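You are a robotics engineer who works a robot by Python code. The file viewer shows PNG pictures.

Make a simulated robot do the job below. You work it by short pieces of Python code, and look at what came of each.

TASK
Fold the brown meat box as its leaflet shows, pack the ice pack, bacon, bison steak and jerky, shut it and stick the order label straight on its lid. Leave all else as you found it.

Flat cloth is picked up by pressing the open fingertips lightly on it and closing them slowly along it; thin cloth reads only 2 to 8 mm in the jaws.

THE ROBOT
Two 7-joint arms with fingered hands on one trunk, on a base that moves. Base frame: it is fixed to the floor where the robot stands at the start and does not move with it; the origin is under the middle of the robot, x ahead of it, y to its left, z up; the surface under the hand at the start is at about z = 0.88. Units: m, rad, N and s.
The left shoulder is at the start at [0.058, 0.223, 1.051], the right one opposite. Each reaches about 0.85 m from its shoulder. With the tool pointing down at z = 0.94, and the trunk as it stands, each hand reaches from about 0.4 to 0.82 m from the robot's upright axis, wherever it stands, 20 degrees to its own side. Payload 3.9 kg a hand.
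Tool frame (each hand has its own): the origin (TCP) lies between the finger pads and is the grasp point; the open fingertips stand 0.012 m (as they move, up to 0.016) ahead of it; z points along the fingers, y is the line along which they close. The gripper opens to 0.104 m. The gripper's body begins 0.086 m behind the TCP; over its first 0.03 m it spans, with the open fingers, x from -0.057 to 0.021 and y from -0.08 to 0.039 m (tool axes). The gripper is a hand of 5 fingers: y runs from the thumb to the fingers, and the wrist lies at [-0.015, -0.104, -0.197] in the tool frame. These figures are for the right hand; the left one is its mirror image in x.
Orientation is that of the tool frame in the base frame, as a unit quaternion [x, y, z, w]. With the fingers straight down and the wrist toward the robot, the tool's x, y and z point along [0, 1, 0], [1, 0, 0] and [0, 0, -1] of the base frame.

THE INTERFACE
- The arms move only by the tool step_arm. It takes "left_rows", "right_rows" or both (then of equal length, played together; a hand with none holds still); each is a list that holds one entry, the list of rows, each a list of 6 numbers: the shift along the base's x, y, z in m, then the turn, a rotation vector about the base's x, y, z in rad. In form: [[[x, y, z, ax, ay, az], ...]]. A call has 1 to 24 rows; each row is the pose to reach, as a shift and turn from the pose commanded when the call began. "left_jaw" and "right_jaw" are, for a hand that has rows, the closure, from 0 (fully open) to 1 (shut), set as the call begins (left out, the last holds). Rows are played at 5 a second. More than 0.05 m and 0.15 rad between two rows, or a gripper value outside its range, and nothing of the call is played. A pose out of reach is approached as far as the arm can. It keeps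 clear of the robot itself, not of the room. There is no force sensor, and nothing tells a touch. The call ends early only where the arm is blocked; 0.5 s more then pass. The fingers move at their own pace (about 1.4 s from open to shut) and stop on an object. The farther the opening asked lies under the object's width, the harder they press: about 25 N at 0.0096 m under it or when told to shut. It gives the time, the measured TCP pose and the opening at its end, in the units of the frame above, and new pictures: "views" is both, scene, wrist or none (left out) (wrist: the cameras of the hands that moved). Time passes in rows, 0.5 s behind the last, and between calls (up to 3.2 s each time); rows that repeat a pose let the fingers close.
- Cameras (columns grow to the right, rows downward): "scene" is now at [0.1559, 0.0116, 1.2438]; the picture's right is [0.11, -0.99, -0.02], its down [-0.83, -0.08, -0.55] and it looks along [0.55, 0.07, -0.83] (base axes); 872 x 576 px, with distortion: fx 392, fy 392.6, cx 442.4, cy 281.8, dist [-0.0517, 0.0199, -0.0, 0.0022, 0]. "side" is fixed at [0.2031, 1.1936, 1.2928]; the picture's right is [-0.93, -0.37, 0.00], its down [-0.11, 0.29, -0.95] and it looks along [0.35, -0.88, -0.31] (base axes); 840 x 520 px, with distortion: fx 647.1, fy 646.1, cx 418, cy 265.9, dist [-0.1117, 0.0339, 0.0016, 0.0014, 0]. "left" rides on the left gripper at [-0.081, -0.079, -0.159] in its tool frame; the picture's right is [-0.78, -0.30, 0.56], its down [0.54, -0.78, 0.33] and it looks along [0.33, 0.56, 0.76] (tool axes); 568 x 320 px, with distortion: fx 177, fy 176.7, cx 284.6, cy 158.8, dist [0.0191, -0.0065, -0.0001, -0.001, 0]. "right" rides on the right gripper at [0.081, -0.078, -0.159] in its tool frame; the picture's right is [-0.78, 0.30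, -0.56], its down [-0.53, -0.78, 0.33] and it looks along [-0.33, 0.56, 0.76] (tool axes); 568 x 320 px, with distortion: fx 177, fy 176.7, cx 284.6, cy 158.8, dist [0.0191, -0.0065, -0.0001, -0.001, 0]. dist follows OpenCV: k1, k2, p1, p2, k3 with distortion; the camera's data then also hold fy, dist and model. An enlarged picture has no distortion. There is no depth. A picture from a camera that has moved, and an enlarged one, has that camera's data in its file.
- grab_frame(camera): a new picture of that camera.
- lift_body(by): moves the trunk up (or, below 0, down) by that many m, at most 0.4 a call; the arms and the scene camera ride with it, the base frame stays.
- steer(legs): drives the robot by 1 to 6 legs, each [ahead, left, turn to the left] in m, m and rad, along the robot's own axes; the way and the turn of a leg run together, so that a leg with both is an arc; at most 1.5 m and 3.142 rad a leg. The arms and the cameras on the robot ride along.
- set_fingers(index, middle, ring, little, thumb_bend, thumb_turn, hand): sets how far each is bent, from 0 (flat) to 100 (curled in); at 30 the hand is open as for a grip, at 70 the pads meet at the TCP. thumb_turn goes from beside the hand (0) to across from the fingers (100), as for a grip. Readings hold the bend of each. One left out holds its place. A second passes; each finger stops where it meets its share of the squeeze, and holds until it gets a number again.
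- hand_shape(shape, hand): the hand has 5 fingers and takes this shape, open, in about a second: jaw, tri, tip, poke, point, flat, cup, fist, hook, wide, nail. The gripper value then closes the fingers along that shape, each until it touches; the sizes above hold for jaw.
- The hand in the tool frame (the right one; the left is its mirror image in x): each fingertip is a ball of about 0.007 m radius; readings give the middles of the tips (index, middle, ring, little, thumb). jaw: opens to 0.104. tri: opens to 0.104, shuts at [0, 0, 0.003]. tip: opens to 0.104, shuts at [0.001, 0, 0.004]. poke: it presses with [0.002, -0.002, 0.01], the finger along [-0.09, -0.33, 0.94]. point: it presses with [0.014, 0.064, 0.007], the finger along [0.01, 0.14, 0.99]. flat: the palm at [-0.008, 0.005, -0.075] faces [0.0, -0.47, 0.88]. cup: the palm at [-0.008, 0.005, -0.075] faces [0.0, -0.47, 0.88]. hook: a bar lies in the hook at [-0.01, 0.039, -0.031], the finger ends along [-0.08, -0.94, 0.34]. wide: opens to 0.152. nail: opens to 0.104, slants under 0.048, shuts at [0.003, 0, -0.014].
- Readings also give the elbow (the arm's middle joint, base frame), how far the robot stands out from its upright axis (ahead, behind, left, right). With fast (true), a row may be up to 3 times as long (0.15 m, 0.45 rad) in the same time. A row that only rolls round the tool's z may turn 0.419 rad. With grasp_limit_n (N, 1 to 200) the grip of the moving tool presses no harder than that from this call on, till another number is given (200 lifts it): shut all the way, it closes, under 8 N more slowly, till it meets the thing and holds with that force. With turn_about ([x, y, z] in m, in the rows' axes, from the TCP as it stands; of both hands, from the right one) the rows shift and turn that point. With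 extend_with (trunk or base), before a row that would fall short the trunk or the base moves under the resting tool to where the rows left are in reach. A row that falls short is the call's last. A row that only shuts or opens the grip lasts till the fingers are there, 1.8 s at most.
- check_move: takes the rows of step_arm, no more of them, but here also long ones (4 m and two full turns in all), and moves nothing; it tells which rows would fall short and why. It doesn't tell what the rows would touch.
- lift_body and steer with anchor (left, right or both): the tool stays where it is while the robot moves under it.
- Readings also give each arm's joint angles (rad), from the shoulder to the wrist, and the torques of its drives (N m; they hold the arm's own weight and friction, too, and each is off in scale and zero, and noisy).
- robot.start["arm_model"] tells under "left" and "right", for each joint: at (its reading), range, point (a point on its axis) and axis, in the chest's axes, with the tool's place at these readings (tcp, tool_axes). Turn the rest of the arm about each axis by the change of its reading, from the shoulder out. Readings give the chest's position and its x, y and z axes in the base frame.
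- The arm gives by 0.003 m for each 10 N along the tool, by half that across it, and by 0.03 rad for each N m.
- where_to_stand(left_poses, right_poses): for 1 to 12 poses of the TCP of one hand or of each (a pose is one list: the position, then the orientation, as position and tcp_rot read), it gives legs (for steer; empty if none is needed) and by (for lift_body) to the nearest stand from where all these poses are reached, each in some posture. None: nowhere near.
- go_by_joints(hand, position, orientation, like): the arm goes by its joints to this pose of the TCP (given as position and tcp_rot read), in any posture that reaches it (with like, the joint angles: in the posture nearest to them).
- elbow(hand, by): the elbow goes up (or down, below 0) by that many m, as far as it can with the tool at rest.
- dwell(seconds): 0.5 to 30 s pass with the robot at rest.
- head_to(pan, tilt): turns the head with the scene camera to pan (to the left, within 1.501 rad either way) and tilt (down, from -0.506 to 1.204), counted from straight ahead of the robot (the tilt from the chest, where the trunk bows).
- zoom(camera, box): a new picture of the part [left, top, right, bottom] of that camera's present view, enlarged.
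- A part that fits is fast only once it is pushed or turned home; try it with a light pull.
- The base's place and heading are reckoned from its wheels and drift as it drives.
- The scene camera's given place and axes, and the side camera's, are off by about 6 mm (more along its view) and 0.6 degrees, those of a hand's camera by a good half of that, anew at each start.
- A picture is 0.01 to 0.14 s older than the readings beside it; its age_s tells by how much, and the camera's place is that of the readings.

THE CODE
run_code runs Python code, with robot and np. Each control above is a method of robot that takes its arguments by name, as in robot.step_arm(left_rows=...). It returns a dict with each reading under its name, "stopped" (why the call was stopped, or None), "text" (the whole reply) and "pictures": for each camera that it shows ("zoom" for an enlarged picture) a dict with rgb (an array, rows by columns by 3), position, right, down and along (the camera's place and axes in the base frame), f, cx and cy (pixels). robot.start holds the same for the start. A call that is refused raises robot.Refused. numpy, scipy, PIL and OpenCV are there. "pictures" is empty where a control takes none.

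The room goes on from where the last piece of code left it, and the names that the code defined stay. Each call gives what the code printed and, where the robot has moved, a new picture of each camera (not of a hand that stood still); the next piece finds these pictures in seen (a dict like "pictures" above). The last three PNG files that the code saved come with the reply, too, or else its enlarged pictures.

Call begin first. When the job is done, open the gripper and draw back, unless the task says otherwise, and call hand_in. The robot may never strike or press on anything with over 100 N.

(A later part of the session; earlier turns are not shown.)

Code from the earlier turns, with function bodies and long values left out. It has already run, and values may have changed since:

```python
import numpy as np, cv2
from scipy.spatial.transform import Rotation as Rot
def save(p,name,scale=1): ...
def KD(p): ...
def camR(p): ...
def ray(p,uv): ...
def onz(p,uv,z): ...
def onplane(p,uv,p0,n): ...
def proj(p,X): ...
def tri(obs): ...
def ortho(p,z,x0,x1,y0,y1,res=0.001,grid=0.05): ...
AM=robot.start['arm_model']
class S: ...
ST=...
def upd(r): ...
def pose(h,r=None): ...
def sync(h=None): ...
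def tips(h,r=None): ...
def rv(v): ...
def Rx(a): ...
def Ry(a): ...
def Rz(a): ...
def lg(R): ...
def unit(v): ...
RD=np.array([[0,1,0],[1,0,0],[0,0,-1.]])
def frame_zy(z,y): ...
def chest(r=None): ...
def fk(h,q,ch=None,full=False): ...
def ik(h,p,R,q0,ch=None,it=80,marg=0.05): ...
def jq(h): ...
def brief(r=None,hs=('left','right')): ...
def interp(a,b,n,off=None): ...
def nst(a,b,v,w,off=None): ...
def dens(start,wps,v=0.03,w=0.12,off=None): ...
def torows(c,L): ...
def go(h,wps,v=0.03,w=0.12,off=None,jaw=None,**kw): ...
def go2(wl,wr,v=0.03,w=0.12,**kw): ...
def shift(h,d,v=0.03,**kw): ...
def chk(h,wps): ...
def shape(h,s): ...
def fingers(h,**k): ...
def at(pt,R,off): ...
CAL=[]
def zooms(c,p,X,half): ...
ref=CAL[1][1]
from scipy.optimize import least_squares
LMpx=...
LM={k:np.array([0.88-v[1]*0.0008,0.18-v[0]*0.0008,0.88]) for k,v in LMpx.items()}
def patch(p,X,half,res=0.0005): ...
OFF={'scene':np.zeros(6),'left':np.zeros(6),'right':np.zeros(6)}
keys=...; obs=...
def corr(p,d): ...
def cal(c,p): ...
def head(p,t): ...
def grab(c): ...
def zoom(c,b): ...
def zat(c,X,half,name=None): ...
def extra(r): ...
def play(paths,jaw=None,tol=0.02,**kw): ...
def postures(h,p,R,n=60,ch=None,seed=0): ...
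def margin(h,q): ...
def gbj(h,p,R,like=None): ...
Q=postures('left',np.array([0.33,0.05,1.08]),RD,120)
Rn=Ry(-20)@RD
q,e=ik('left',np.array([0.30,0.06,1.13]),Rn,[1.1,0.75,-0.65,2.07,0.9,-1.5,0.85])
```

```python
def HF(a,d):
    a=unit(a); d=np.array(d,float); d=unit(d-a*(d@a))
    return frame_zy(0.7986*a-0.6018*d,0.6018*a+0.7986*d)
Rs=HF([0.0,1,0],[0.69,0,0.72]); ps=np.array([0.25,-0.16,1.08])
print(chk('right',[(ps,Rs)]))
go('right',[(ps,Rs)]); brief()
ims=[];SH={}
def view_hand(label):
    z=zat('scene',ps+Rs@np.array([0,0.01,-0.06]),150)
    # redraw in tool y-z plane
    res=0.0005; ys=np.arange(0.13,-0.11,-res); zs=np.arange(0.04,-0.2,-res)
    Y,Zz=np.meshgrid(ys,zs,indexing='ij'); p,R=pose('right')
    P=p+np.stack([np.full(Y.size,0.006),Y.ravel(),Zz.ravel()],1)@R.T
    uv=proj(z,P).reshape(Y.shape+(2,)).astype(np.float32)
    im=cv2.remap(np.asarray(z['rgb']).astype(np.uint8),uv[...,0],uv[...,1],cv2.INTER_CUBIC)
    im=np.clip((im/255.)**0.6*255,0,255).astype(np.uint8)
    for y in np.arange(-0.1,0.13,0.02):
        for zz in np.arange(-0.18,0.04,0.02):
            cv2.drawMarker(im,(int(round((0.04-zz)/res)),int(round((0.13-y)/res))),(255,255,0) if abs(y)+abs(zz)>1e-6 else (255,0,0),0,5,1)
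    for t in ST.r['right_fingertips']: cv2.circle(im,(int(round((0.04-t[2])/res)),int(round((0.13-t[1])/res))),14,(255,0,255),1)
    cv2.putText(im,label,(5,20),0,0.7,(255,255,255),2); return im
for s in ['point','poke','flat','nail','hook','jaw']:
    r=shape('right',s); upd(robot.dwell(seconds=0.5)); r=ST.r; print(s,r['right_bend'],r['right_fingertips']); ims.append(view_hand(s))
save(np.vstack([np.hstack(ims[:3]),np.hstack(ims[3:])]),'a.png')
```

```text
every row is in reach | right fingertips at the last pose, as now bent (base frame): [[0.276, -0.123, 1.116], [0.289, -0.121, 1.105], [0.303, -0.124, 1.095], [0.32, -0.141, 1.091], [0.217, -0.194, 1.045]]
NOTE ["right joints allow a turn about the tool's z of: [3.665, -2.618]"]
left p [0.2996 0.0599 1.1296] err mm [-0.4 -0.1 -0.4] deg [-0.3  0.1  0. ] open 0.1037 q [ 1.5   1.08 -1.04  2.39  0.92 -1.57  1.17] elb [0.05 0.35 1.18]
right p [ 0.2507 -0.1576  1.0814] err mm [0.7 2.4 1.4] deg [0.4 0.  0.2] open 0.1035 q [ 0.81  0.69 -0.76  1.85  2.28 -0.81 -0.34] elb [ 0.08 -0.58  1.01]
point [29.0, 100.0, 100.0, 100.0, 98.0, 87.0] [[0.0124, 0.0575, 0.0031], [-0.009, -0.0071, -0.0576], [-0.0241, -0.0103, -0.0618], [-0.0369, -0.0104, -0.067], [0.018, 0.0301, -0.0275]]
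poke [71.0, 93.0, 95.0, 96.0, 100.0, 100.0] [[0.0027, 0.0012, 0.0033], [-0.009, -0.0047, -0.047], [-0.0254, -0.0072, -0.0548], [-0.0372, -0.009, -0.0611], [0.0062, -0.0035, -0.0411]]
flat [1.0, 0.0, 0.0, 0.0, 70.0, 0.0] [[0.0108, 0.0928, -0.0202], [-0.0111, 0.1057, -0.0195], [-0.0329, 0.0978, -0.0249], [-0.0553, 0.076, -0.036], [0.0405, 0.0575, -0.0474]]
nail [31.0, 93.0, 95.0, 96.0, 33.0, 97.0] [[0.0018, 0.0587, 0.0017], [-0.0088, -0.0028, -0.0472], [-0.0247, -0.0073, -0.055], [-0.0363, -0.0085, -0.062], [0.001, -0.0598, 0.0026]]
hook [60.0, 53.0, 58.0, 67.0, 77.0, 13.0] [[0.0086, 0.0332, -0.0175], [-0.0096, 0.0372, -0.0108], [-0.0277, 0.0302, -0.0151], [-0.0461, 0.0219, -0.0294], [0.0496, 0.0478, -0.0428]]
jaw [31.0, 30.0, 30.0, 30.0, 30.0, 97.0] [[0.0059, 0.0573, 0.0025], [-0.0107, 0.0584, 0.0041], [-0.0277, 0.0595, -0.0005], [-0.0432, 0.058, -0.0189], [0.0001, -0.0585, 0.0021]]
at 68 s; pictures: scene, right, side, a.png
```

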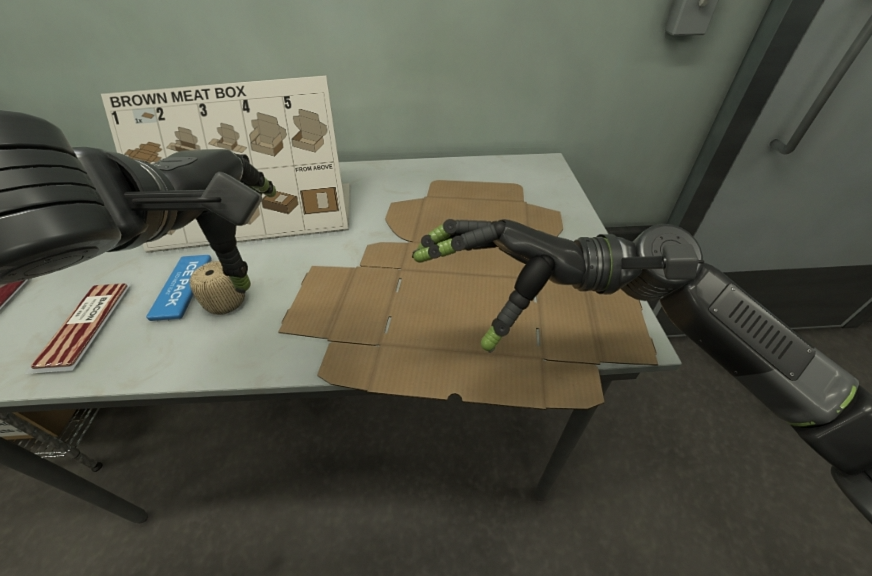

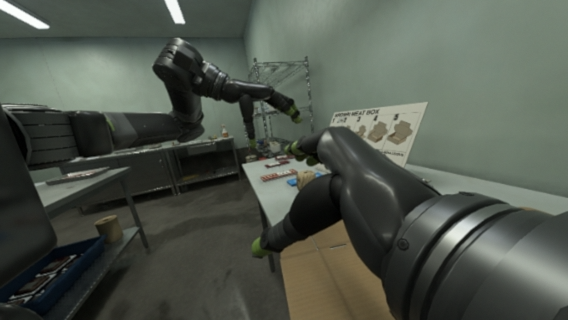

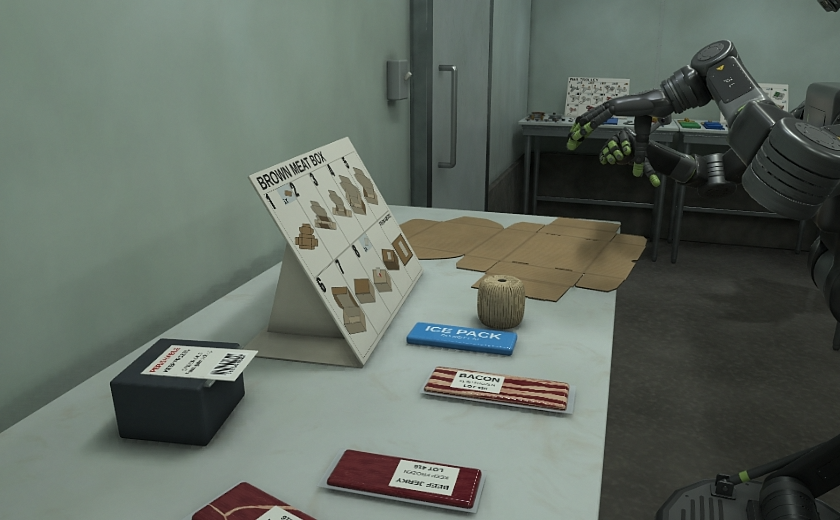

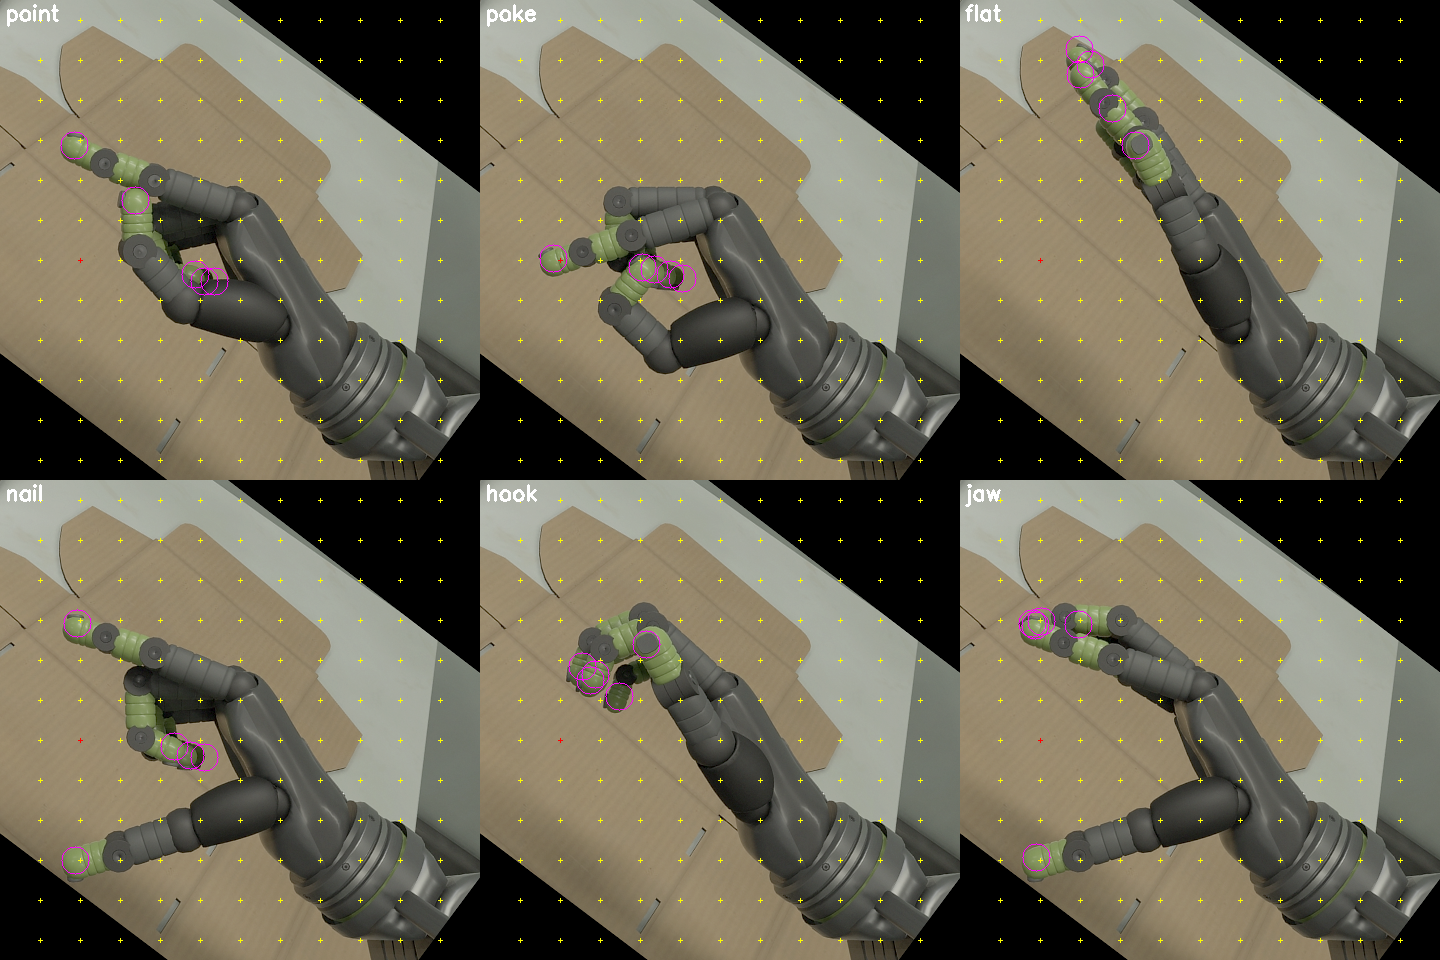

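```python
go('right',[(np.array([0.30,-0.38,1.13]),Rn)])
def orthoB(p,c,ang,z,u0,u1,v0,v1,res=0.0006,grid=0.02,gam=0.8):
    us=np.arange(u1,u0,-res);vs=np.arange(v1,v0,-res)
    U,V=np.meshgrid(us,vs,indexing='ij'); R=Rz(ang)
    P=np.stack([U.ravel(),V.ravel(),np.zeros(U.size)],1)@R.T+np.array([c[0],c[1],z])
    uv=proj(p,P).reshape(U.shape+(2,)).astype(np.float32)
    im=cv2.remap(np.asarray(p['rgb']).astype(np.uint8),uv[...,0],uv[...,1],cv2.INTER_CUBIC)
    im=np.clip((im/255.)**gam*255,0,255).astype(np.uint8)
    for u in np.arange(np.ceil(u0/grid)*grid,u1,grid):
        r=int(round((u1-u)/res)); cv2.putText(im,'%d'%round(u*1000),(2,r+4),0,0.35,(255,255,0),1)
        for v in np.arange(np.ceil(v0/grid)*grid,v1,grid):
            cc=int(round((v1-v)/res)); cv2.drawMarker(im,(cc,r),(255,255,0),0,3,1)
    for v in np.arange(np.ceil(v0/grid)*grid,v1,grid):
        cc=int(round((v1-v)/res)); cv2.putText(im,'%d'%round(v*1000),(cc-12,10),0,0.3,(255,255,0),1)
    return im
c0=(LM['sLf']+LM['sLn']+LM['sRf']+LM['sRn'])/4; d=LM['sLf']+LM['sLn']-LM['sRf']-LM['sRn']; a0=np.degrees(np.arctan2(-d[0],d[1])); print(c0,a0)
save(orthoB(cal('scene',ref),c0,a0,0.881,-0.2,0.44,-0.32,0.32,res=0.0005),'o.png')
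for k in keys: print(k,np.round(1000*(LM[k]-c0)@Rz(a0),0),end='; ')
```

```text
NOTE ["right joints allow a turn about the tool's z of: [1.745, -4.014]"]
[ 0.4071 -0.1781  0.8807] -6.165402895108487
Lin_n [-81. 299.  -1.]; Lin_f [ 78. 299.   1.]; Lout_n [-89. 211.  -1.]; Lout_f [ 85. 212.   1.]; FLa [-153.  207.    0.]; BLa [150. 207.   2.]; BLb [ 90. 206.   1.]; LLa [303. 190.   3.]; LLb [240. 190.   1.]; lidL [337. 118.   1.]; lidR [ 338. -116.    2.]; LRa [ 302. -188.    4.]; LRb [ 240. -189.    2.]; BRa [ 150. -206.    2.]; BRb [  88. -208.    2.]; Rin_f [  78. -298.    2.]; Rin_n [ -80. -299.   -0.]; FRa [-152. -209.   -0.]; FRb [-165. -183.   -1.]; notch [-163.    1.   -2.]; sLf [ 46. 122.  -0.]; sLn [-46. 123.  -0.]; sRf [  46. -123.    1.]; sRn [ -46. -122.    0.]; tuckL [408. 107.   2.]; tuckR [ 407. -103.    3.]; cBL [172. 120.  -1.]; cBR [ 170. -119.    1.]; cFR [ -91. -129.    2.];
at 71 s; pictures: scene, right, side, o.png
```

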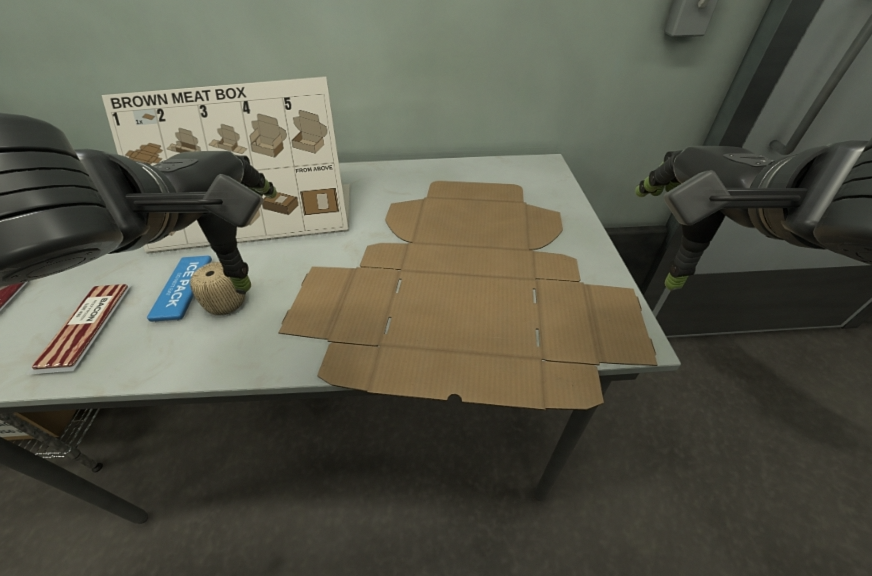

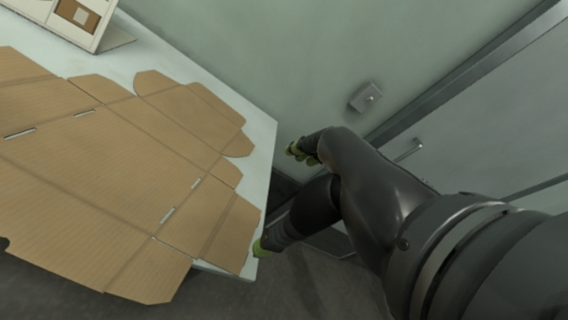

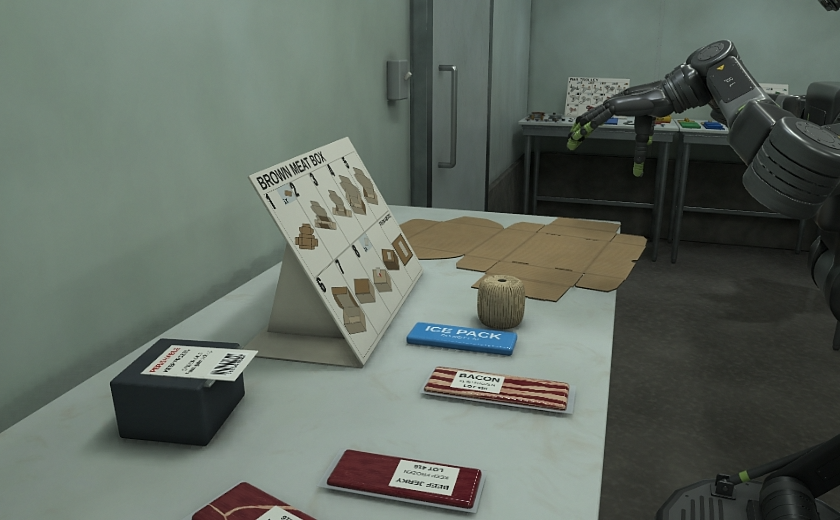

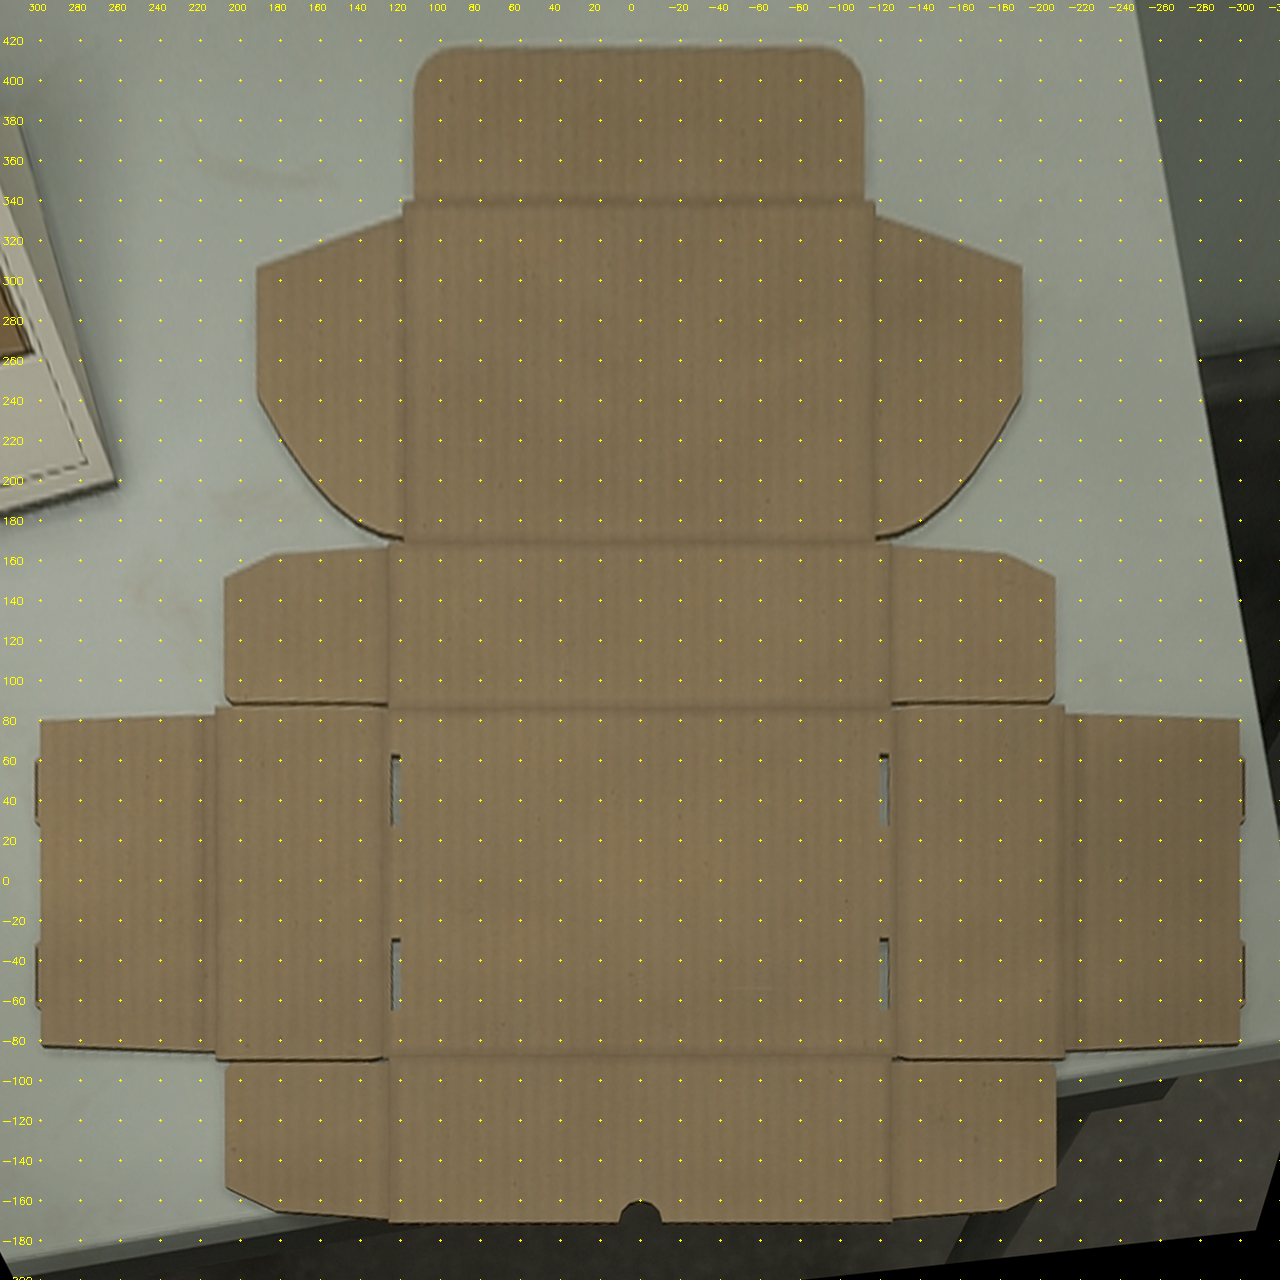

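```python
BX=S(); BX.c=np.array([0.4071,-0.1781,0.8807]); BX.a=-6.17
def B(u,v,w=0): return BX.c+Rz(BX.a)@np.array([u,v,w])/1000.
def BD(u,v,w): return Rz(BX.a)@np.array([u,v,w],float)
def toB(X): return (np.array(X)-BX.c)@Rz(BX.a)*1000
Rh=Rz(BX.a-65)@RD
wp=[(B(20,40,150),Rh),(B(20,10,25),Rh)]
print(chk('left',wp))
go('left',wp)
for w in [14,11,9,7]:
    go('left',[(B(20,10,w),Rh)]); r=ST.r
    print(w,np.round(toB(pose('left')[0]),1),np.round(toB(tips('left'))[:,2],1),r['left_bend'],r['left_joint torques'])
brief()
```

```text
every row is in reach | left fingertips at the last pose, as now bent (base frame): [[0.441, -0.227, 0.903], [0.458, -0.223, 0.902], [0.474, -0.218, 0.906], [0.487, -0.21, 0.925], [0.409, -0.114, 0.904]]
NOTE ["left joints allow a turn about the tool's z of: [0.698, -2.618]"]
NOTE ["left joints allow a turn about the tool's z of: [0.698, -2.618]"]
14 [19.7  9.4 15.5] [12.9 11.2 14.7 34.3 12.7] [30.0, 30.0, 30.0, 30.0, 30.0, 97.0] [20.41, 0.0, 6.49, 2.43, 0.28, 0.78, 0.01]
NOTE ["left joints allow a turn about the tool's z of: [0.698, -2.618]"]
11 [20.5 10.3 14.1] [11.7 10.1 13.6 33.2 11. ] [30.0, 30.0, 30.0, 30.0, 30.0, 97.0] [18.54, 0.01, 5.67, 2.29, 0.16, 0.41, -0.08]
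NOTE ["left joints allow a turn about the tool's z of: [0.698, -2.618]"]
9 [20.6 10.3 13. ] [11.1  9.5 13.  32.6  9.4] [30.0, 30.0, 30.0, 30.0, 30.0, 97.0] [16.62, -0.96, 4.34, 1.03, 0.02, 0.2, -0.07]
NOTE ["left joints allow a turn about the tool's z of: [0.698, -2.618]"]
7 [20.9 10.  12.7] [10.9  9.4 13.  32.6  9. ] [30.0, 31.0, 30.0, 30.0, 30.0, 97.0] [15.44, -0.4, 3.75, 0.95, -0.12, 0.06, -0.08]
left p [ 0.429  -0.1704  0.8934] err mm [ 0.9 -0.1  5.7] deg [-0.5 -0.3  0.2] open 0.1031 q [ 1.26  0.29 -1.25  1.16  1.48 -1.04 -0.5 ] elb [0.18 0.14 1.08]
right p [ 0.3005 -0.3808  1.1285] err mm [ 0.5 -0.8 -1.5] deg [-0.1 -0.1  0.1] open 0.0979 q [ 1.51  1.11 -1.04  2.39  0.93 -1.55  1.15] elb [ 0.04 -0.67  1.17]
at 77 s; pictures: scene, left, side
```

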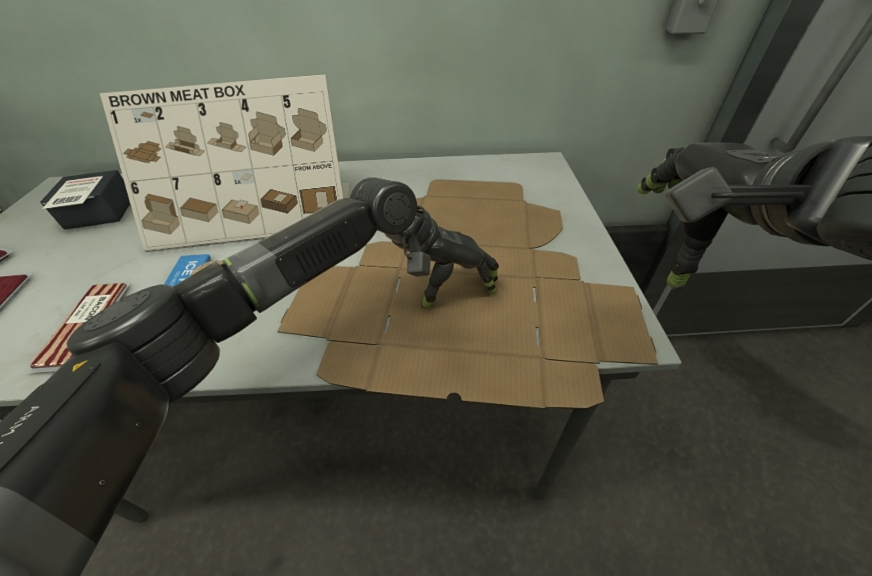

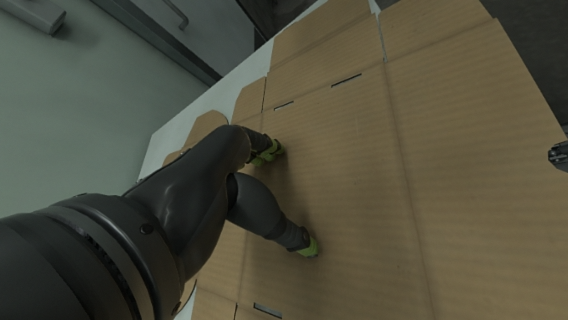

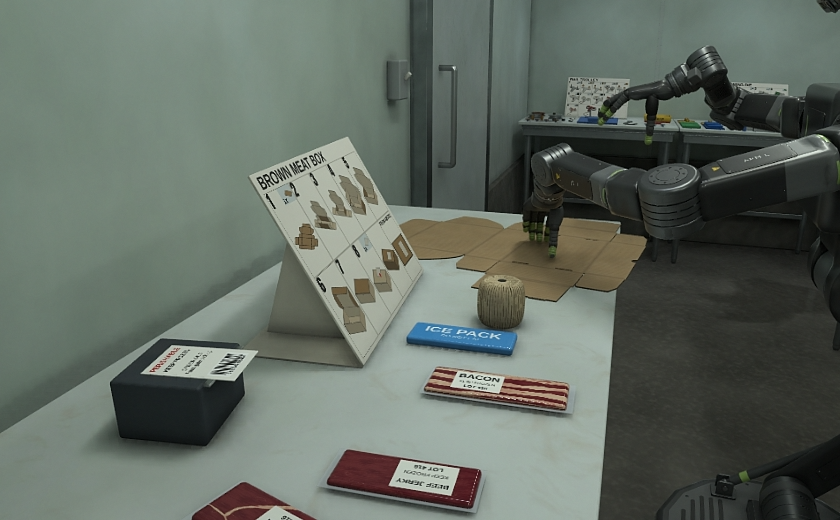

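```python
def extra(r): return [l for l in r['text'].splitlines() if not l.startswith(('left_','right_','chest','head','trunk t','robot x','stands','clock','left joints allow','right joints allow'))]
BX.c[2]=0.8825
def FF(f,d,ang=18):
    # orientation with a finger (ang deg from tool z toward tool y) along f, back of the hand toward d
    f=unit(f); d=np.array(d,float); d=unit(d-f*(d@f)); c,s=np.cos(np.radians(ang)),np.sin(np.radians(ang))
    return frame_zy(c*f-s*d,s*f+c*d)
def mir(h,v): v=np.array(v,float); return v*np.array([-1,1,1]) if h=='left' else v
PT=np.array([0.0124,0.0575,0.0031])
def sim(h,wps,off=None,q=None,start=None,verbose=True):
    q=jq(h) if q is None else q; a=start or ST.cmd[h]; worst=0
    for b in wps:
        mm=9
        for p,R in dens(a,[b],off=off):
            q,e=ik(h,p,R,q); worst=max(worst,e); mm=min(mm,margin(h,q))
        a=b; P=fk(h,q,full=True)[2]
        if verbose: print(np.round(q,2),'m %.2f e %.3f'%(mm,e),'elb',np.round(P[3],2),'wr',np.round(P[5],2))
    return q,worst
for f,d in [(BD(1,0,0),BD(0,0,1)),(BD(1,0,0),BD(0,-1,0)),(BD(1,0.5,0),BD(0,-1,1)),(BD(1,0.5,0),BD(0,-1,0))]:
    R=FF(f,d); print(f,d)
    wp=[at(B(-210,-60,60),R,PT),at(B(-210,-60,-15),R,PT),at(B(-158,-60,-15),R,PT),at(B(-50,-60,60),R,PT)]
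    sim('right',wp); print(chk('right',wp)[:300])
```

```text
[ 0.9942 -0.1075  0.    ] [0. 0. 1.]
[ 2.   -0.35 -2.52  2.3   0.74 -1.96  2.95] m 0.05 e 0.177 elb [ 0.17 -0.26  1.28] wr [ 0.04 -0.19  1.02]
[ 1.8  -0.35 -2.52  2.14  0.74 -1.96  2.95] m 0.05 e 0.204 elb [ 0.18 -0.26  1.22] wr [ 0.04 -0.16  0.98]
[ 1.81 -0.35 -2.52  2.07  0.75 -1.96  2.95] m 0.05 e 0.190 elb [ 0.18 -0.26  1.22] wr [ 0.06 -0.15  0.97]
[ 1.97 -0.35 -2.52  2.04  0.77 -1.96  2.95] m 0.05 e 0.149 elb [ 0.17 -0.26  1.27] wr [ 0.09 -0.15  1.  ]
right hand would fall short: row 1, 2, 3, 4 (row 1: joint 4 at its end (1 is at the shoulder); short by 0.284 m and 0.82 rad; another posture of the arm reaches the last pose; with extend_with the robot looks for a place from which the rows are in reach) | right fingertips at the last pose, as now b
[ 0.9942 -0.1075  0.    ] [-0.1075 -0.9942  0.    ]
[ 0.22  0.1  -1.48  1.91 -1.47 -1.96  2.86] m 0.05 e 0.000 elb [-0.05 -0.39  0.86] wr [-0.04 -0.1   0.92]
[ 0.17  0.22 -1.48  1.74 -1.43 -1.95  2.95] m 0.05 e 0.080 elb [-0.07 -0.43  0.86] wr [-0.04 -0.13  0.83]
[ 0.04  0.18 -1.19  1.7  -1.46 -1.67  2.95] m 0.05 e 0.091 elb [-0.11 -0.42  0.85] wr [ 0.   -0.14  0.82]
[ 0.12 -0.09 -0.84  1.71 -1.49 -1.29  2.87] m 0.05 e 0.000 elb [-0.08 -0.34  0.86] wr [ 0.12 -0.11  0.92]
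right hand would fall short: row 1, 2, 3, 4 (row 1: joint 4 at its end (1 is at the shoulder); short by 0.288 m and 1.623 rad; another posture of the arm reaches the last pose; with extend_with the robot looks for a place from which the rows are in reach) | right fingertips at the last pose, as now 
[1.0479 0.3896 0.    ] [-0.1075 -0.9942  1.    ]
[ 0.77  0.49 -2.18  2.09 -1.36 -1.95  2.52] m 0.05 e 0.000 elb [ 0.08 -0.52  0.95] wr [-0.05 -0.26  0.86]
[ 0.68  0.43 -2.18  1.8  -1.34 -1.94  2.72] m 0.06 e 0.000 elb [ 0.06 -0.5   0.93] wr [-0.05 -0.26  0.78]
[ 0.75  0.46 -2.14  1.76 -1.25 -1.85  2.8 ] m 0.11 e 0.000 elb [ 0.07 -0.51  0.95] wr [ 0.   -0.27  0.78]
[ 1.    0.56 -2.02  1.86 -1.05 -1.63  2.81] m 0.19 e 0.000 elb [ 0.12 -0.54  1.01] wr [ 0.11 -0.28  0.86]
right hand would fall short: row 1, 2, 3, 4 (row 1: joint 4 at its end (1 is at the shoulder); short by 0.294 m and 0.977 rad; another posture of the arm reaches the last pose; with extend_with the robot looks for a place from which the rows are in reach) | right fingertips at the last pose, as now 
[1.0479 0.3896 0.    ] [-0.1075 -0.9942  0.    ]
[ 0.09  0.47 -1.44  2.22 -1.43 -1.45  2.95] m 0.05 e 0.000 elb [-0.1  -0.51  0.88] wr [-0.07 -0.21  0.92]
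[-0.42  0.39 -0.92  2.06 -1.6  -0.99  2.95] m 0.05 e 0.075 elb [-0.24 -0.49  0.9 ] wr [-0.07 -0.24  0.85]
[-0.37  0.35 -0.8   2.01 -1.48 -0.87  2.95] m 0.05 e 0.090 elb [-0.23 -0.48  0.89] wr [-0.03 -0.25  0.84]
[-0.17  0.   -0.53  2.02 -1.2  -0.54  2.6 ] m 0.05 e 0.000 elb [-0.17 -0.37  0.85] wr [ 0.09 -0.23  0.92]
right hand would fall short: row 1, 2, 3, 4 (row 1: joint 4 at its end (1 is at the shoulder); short by 0.285 m and 1.449 rad; another posture of the arm reaches the last pose; with extend_with the robot looks for a place from which the rows are in reach) | right fingertips at the last pose, as now
at 77 s; pictures: scene, side
```

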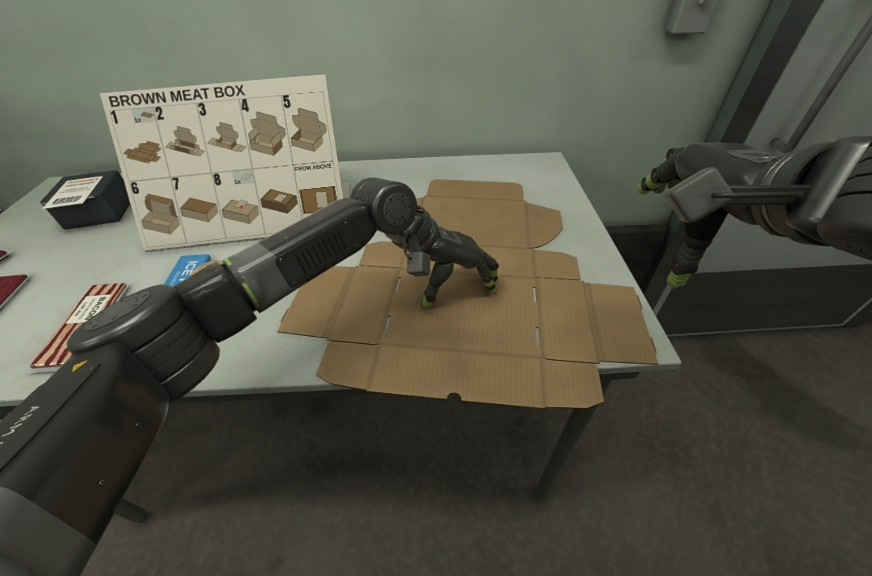

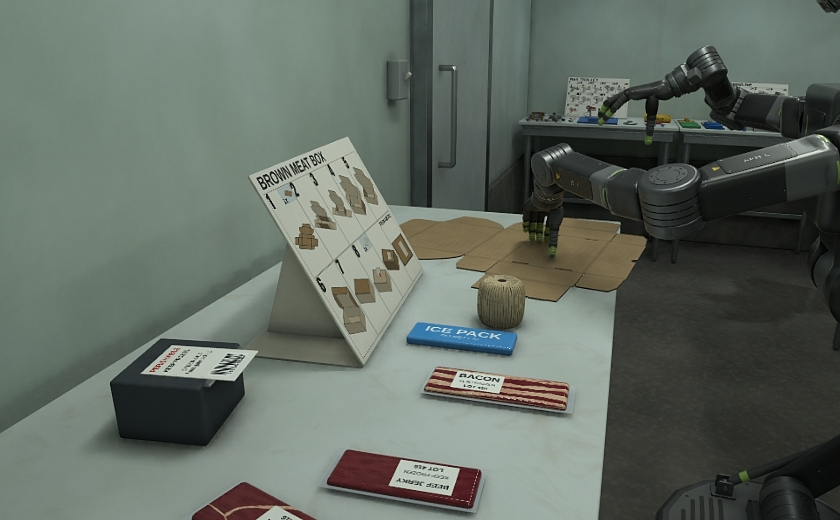

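```python
for f,d in [(BD(0.5,1,-0.2),BD(1,-0.5,0.5)),(BD(0.5,1,-0.4),BD(1,-0.5,0.5)),(BD(0.7,1,-0.4),BD(1,-0.7,1))]:
    R=FF(f,d); print(f,d)
    wp=[at(B(-210,-60,60),R,PT),at(B(-200,-60,-18),R,PT),at(B(-155,-40,-18),R,PT),at(B(-50,-40,60),R,PT)]
    sim('right',wp); print(chk('right',wp)[:200])
print(toB(LM['tabc']) if 'tabc' in LM else None)
pr=cal('scene',ref)
for uv in [(882,739),(50,793),(840,5)]:
    X=np.array([0.88-uv[1]*0.0008,0.18-uv[0]*0.0008,0.88]); Y=onz(pr,proj(ref,X)[0],0.8795); print(Y,toB(Y))
```

```text
[ 0.6046  0.9405 -0.2   ] [ 0.9405 -0.6046  0.5   ]
[-0.21  0.96 -0.81  2.36 -1.41 -0.39  2.95] m 0.05 e 0.000 elb [-0.15 -0.64  0.98] wr [-0.   -0.38  0.92]
[-0.57  0.28 -0.18  2.08 -1.23  0.42  2.44] m 0.25 e 0.000 elb [-0.28 -0.47  0.91] wr [ 0.01 -0.39  0.85]
[-0.39  0.32 -0.28  2.   -1.32  0.31  2.59] m 0.41 e 0.000 elb [-0.23 -0.48  0.89] wr [ 0.05 -0.37  0.85]
[ 0.34  0.83 -0.92  2.   -0.99 -0.23  2.86] m 0.05 e 0.000 elb [-0.03 -0.61  0.96] wr [ 0.16 -0.38  0.92]
right hand would fall short: row 1, 2, 3, 4 (row 1: joint 4 at its end (1 is at the shoulder); short by 0.266 m and 1.012 rad; another posture of the arm reaches the last pose; with extend_with the ro
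[ 0.6046  0.9405 -0.4   ] [ 0.9405 -0.6046  0.5   ]
[ 1.05  1.07 -2.16  2.46 -1.08 -0.97  2.95] m 0.05 e 0.006 elb [ 0.02 -0.66  1.08] wr [-0.   -0.38  0.96]
[ 0.33  1.05 -1.45  2.22 -1.26 -0.66  2.95] m 0.05 e 0.000 elb [-0.06 -0.66  1.01] wr [ 0.01 -0.38  0.89]
[ 0.43  0.97 -1.42  2.15 -1.1  -0.59  2.89] m 0.08 e 0.000 elb [-0.03 -0.64  0.99] wr [ 0.05 -0.37  0.89]
[ 0.81  0.98 -1.41  2.11 -0.6  -0.46  2.71] m 0.15 e 0.000 elb [ 0.02 -0.64  1.04] wr [ 0.16 -0.38  0.97]
right hand would fall short: row 1, 2, 3, 4 (row 1: joint 4 at its end (1 is at the shoulder); short by 0.258 m and 0.89 rad; another posture of the arm reaches the last pose; with extend_with the rob
[ 0.8034  0.919  -0.4   ] [ 0.919  -0.8034  1.    ]
[ 1.25  0.82 -2.5   2.43 -1.13 -1.4   2.83] m 0.05 e 0.000 elb [ 0.09 -0.61  1.08] wr [-0.02 -0.37  0.94]
[ 1.02  0.8  -2.37  2.16 -1.24 -1.32  2.95] m 0.05 e 0.000 elb [ 0.08 -0.61  1.04] wr [-0.01 -0.37  0.87]
[ 0.99  0.81 -2.17  2.09 -1.17 -1.15  2.95] m 0.05 e 0.000 elb [ 0.07 -0.61  1.03] wr [ 0.04 -0.35  0.87]
[ 1.22  0.89 -1.99  2.09 -0.91 -0.85  2.95] m 0.05 e 0.000 elb [ 0.08 -0.63  1.09] wr [ 0.14 -0.37  0.94]
right hand would fall short: row 1, 2, 3, 4 (row 1: joint 4 at its end (1 is at the shoulder); short by 0.27 m and 0.82 rad; another posture of the arm reaches the last pose; with extend_with the robo
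[ -80.2658 -358.2018   -2.5   ]
[ 0.2947 -0.5042  0.8795] [ -76.7168 -336.2872   -3.    ]
[0.2531 0.1535 0.8795] [-188.74    313.0814   -3.    ]
[ 0.875  -0.4691  0.8795] [ 496.5101 -239.0377   -3.    ]
at 77 s; pictures: scene, side
```

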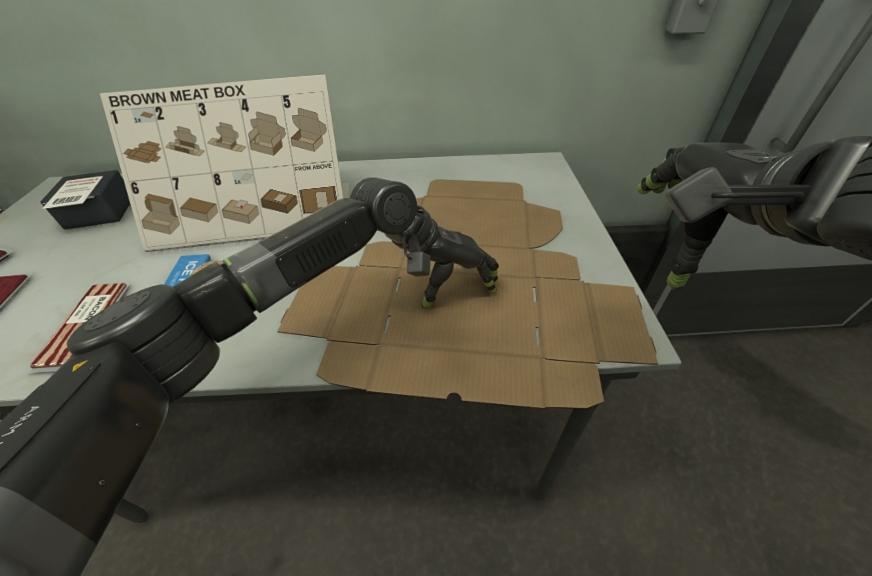

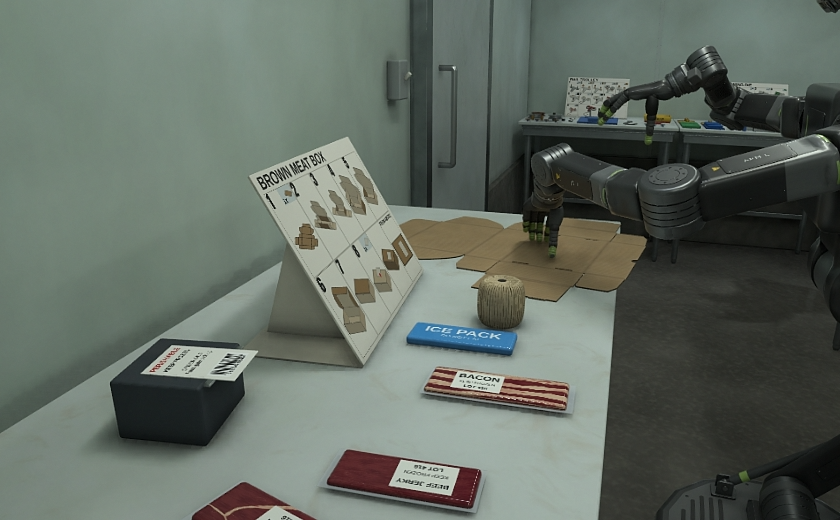

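```python
shape('right','point')
Rf=FF(BD(0.5,1,-0.3),BD(1,-0.5,0.5))
wp=[(np.array([0.25,-0.26,1.05]),Rs),at(B(-205,-60,60),Rf,PT),at(B(-200,-55,-18),Rf,PT)]
wp2=[at(B(-155,-40,-18),Rf,PT),at(B(-50,-40,60),Rf,PT)]
sim('right',wp+wp2); c=chk('right',wp+wp2); print(c[:200])
if c.startswith('every'):
    go('right',wp); brief(); print(toB(tips('right')))
```

```text
[ 0.79  0.96 -0.84  1.77  2.65 -0.95 -0.68] m 0.13 e 0.000 elb [ 0.03 -0.64  1.04] wr [ 0.29 -0.48  1.07]
[-0.39  0.81 -0.51  2.41  2.59  0.23 -1.1 ] m 0.10 e 0.000 elb [-0.2  -0.61  0.96] wr [ 0.   -0.38  0.95]
[-0.45  0.61 -0.46  2.15  2.49 -0.03 -1.13] m 0.19 e 0.000 elb [-0.23 -0.56  0.93] wr [ 0.01 -0.38  0.87]
[-0.23  0.63 -0.57  2.07  2.53  0.05 -1.08] m 0.33 e 0.000 elb [-0.17 -0.57  0.91] wr [ 0.05 -0.37  0.87]
[ 0.33  0.83 -0.86  2.05  2.81  0.25 -0.94] m 0.05 e 0.000 elb [-0.04 -0.61  0.96] wr [ 0.16 -0.38  0.95]
every row is in reach | right fingertips at the last pose, as now bent (base frame): [[0.354, -0.213, 0.943], [0.282, -0.266, 0.926], [0.28, -0.273, 0.912], [0.283, -0.285, 0.903], [0.321, -0.234, 0.9
left p [ 0.4282 -0.1711  0.8935] err mm [ 0.1 -0.8  5.8] deg [-0.8 -0.5  0.4] open 0.104 q [ 1.26  0.29 -1.25  1.16  1.48 -1.03 -0.5 ] elb [0.19 0.14 1.08]
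right p [ 0.1486 -0.2104  0.8381] err mm [-1.   0.8 -0.2] deg [ 0.2  0.3 -0.1] open 0.0001 q [-0.47  0.57 -0.43  2.14  2.05 -0.06 -0.71] elb [-0.23 -0.55  0.93]
[[-199.5207  -54.1223  -17.5254]
 [-266.5773 -117.0531  -34.7667]
 [-265.1057 -125.9952  -46.4373]
 [-263.6264 -134.0901  -56.2258]
 [-231.5524  -79.4664   -9.8486]]
at 86 s; pictures: scene, right, side
```

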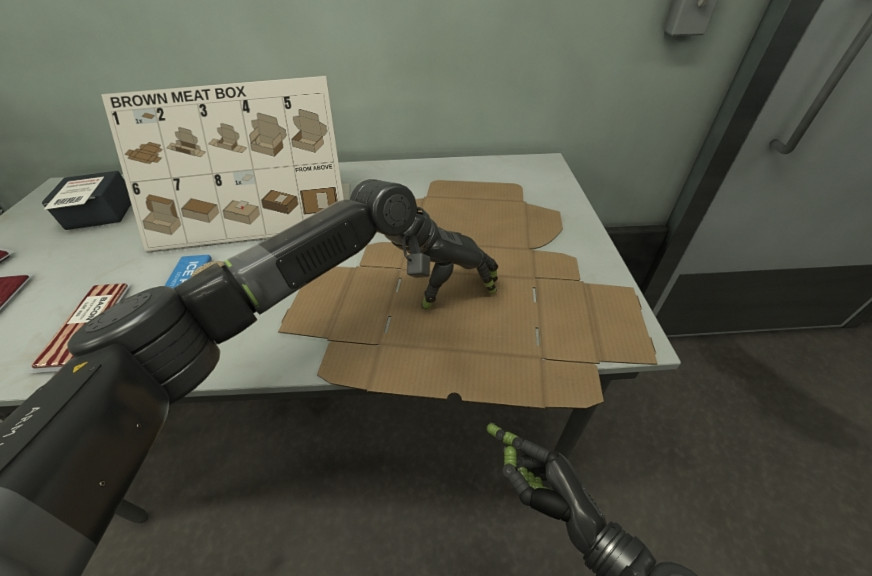

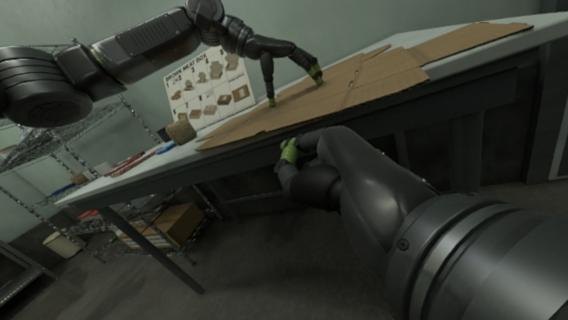

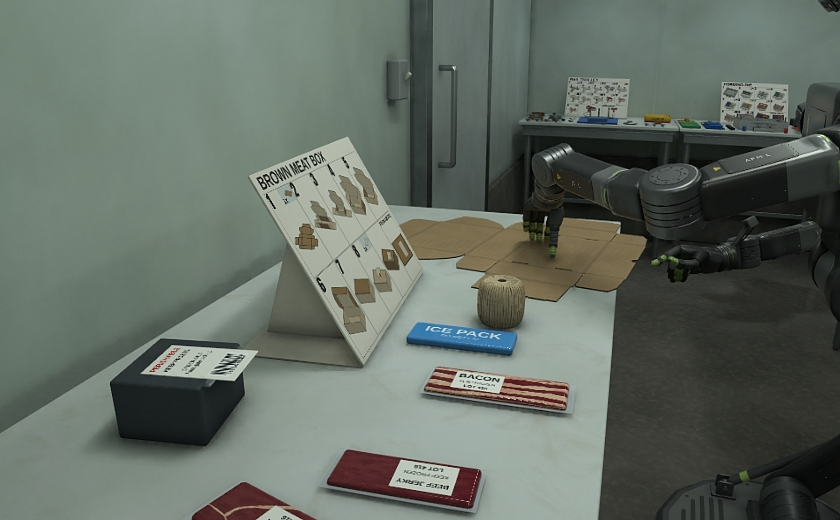

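```python
def front_tip(th,r=66,v=-45,n=9):
    t=np.radians(th); return B(-86.5-r*np.cos(t)-n*np.sin(t),v,-1.5+r*np.sin(t)-n*np.cos(t))
go('right',[at(B(-200,-50,-27),Rf,PT),at(B(-153,-45,-27),Rf,PT)],v=0.015)
go('right',[at(front_tip(t),Rf,PT) for t in range(0,46,9)],v=0.012)
zat('scene',B(-60,0,40),200,'a.png')
go('right',[at(front_tip(t),Rf,PT) for t in range(54,91,9)],v=0.012); brief(); print(toB(tips('right'))[0],ST.r['right_bend'])
z=zat('side',B(-60,0,40),130,'b.png')
```

```text
left p [ 0.4304 -0.1706  0.8944] err mm [ 2.3 -0.3  6.7] deg [-0.2 -0.4  0.4] open 0.0988 q [ 1.27  0.29 -1.26  1.16  1.48 -1.04 -0.5 ] elb [0.18 0.14 1.08]
right p [ 0.2542 -0.2121  0.9202] err mm [-0.4  0.4 -0.6] deg [ 0. -0. -0.] open 0.0959 q [ 0.27  0.92 -0.92  2.19  2.52  0.34 -0.67] elb [-0.05 -0.63  0.98]
[-94.3102 -45.5941  67.9182] [31.0, 100.0, 100.0, 100.0, 98.0, 87.0]
at 91 s; pictures: scene, right, left, side, a.png, b.png
```

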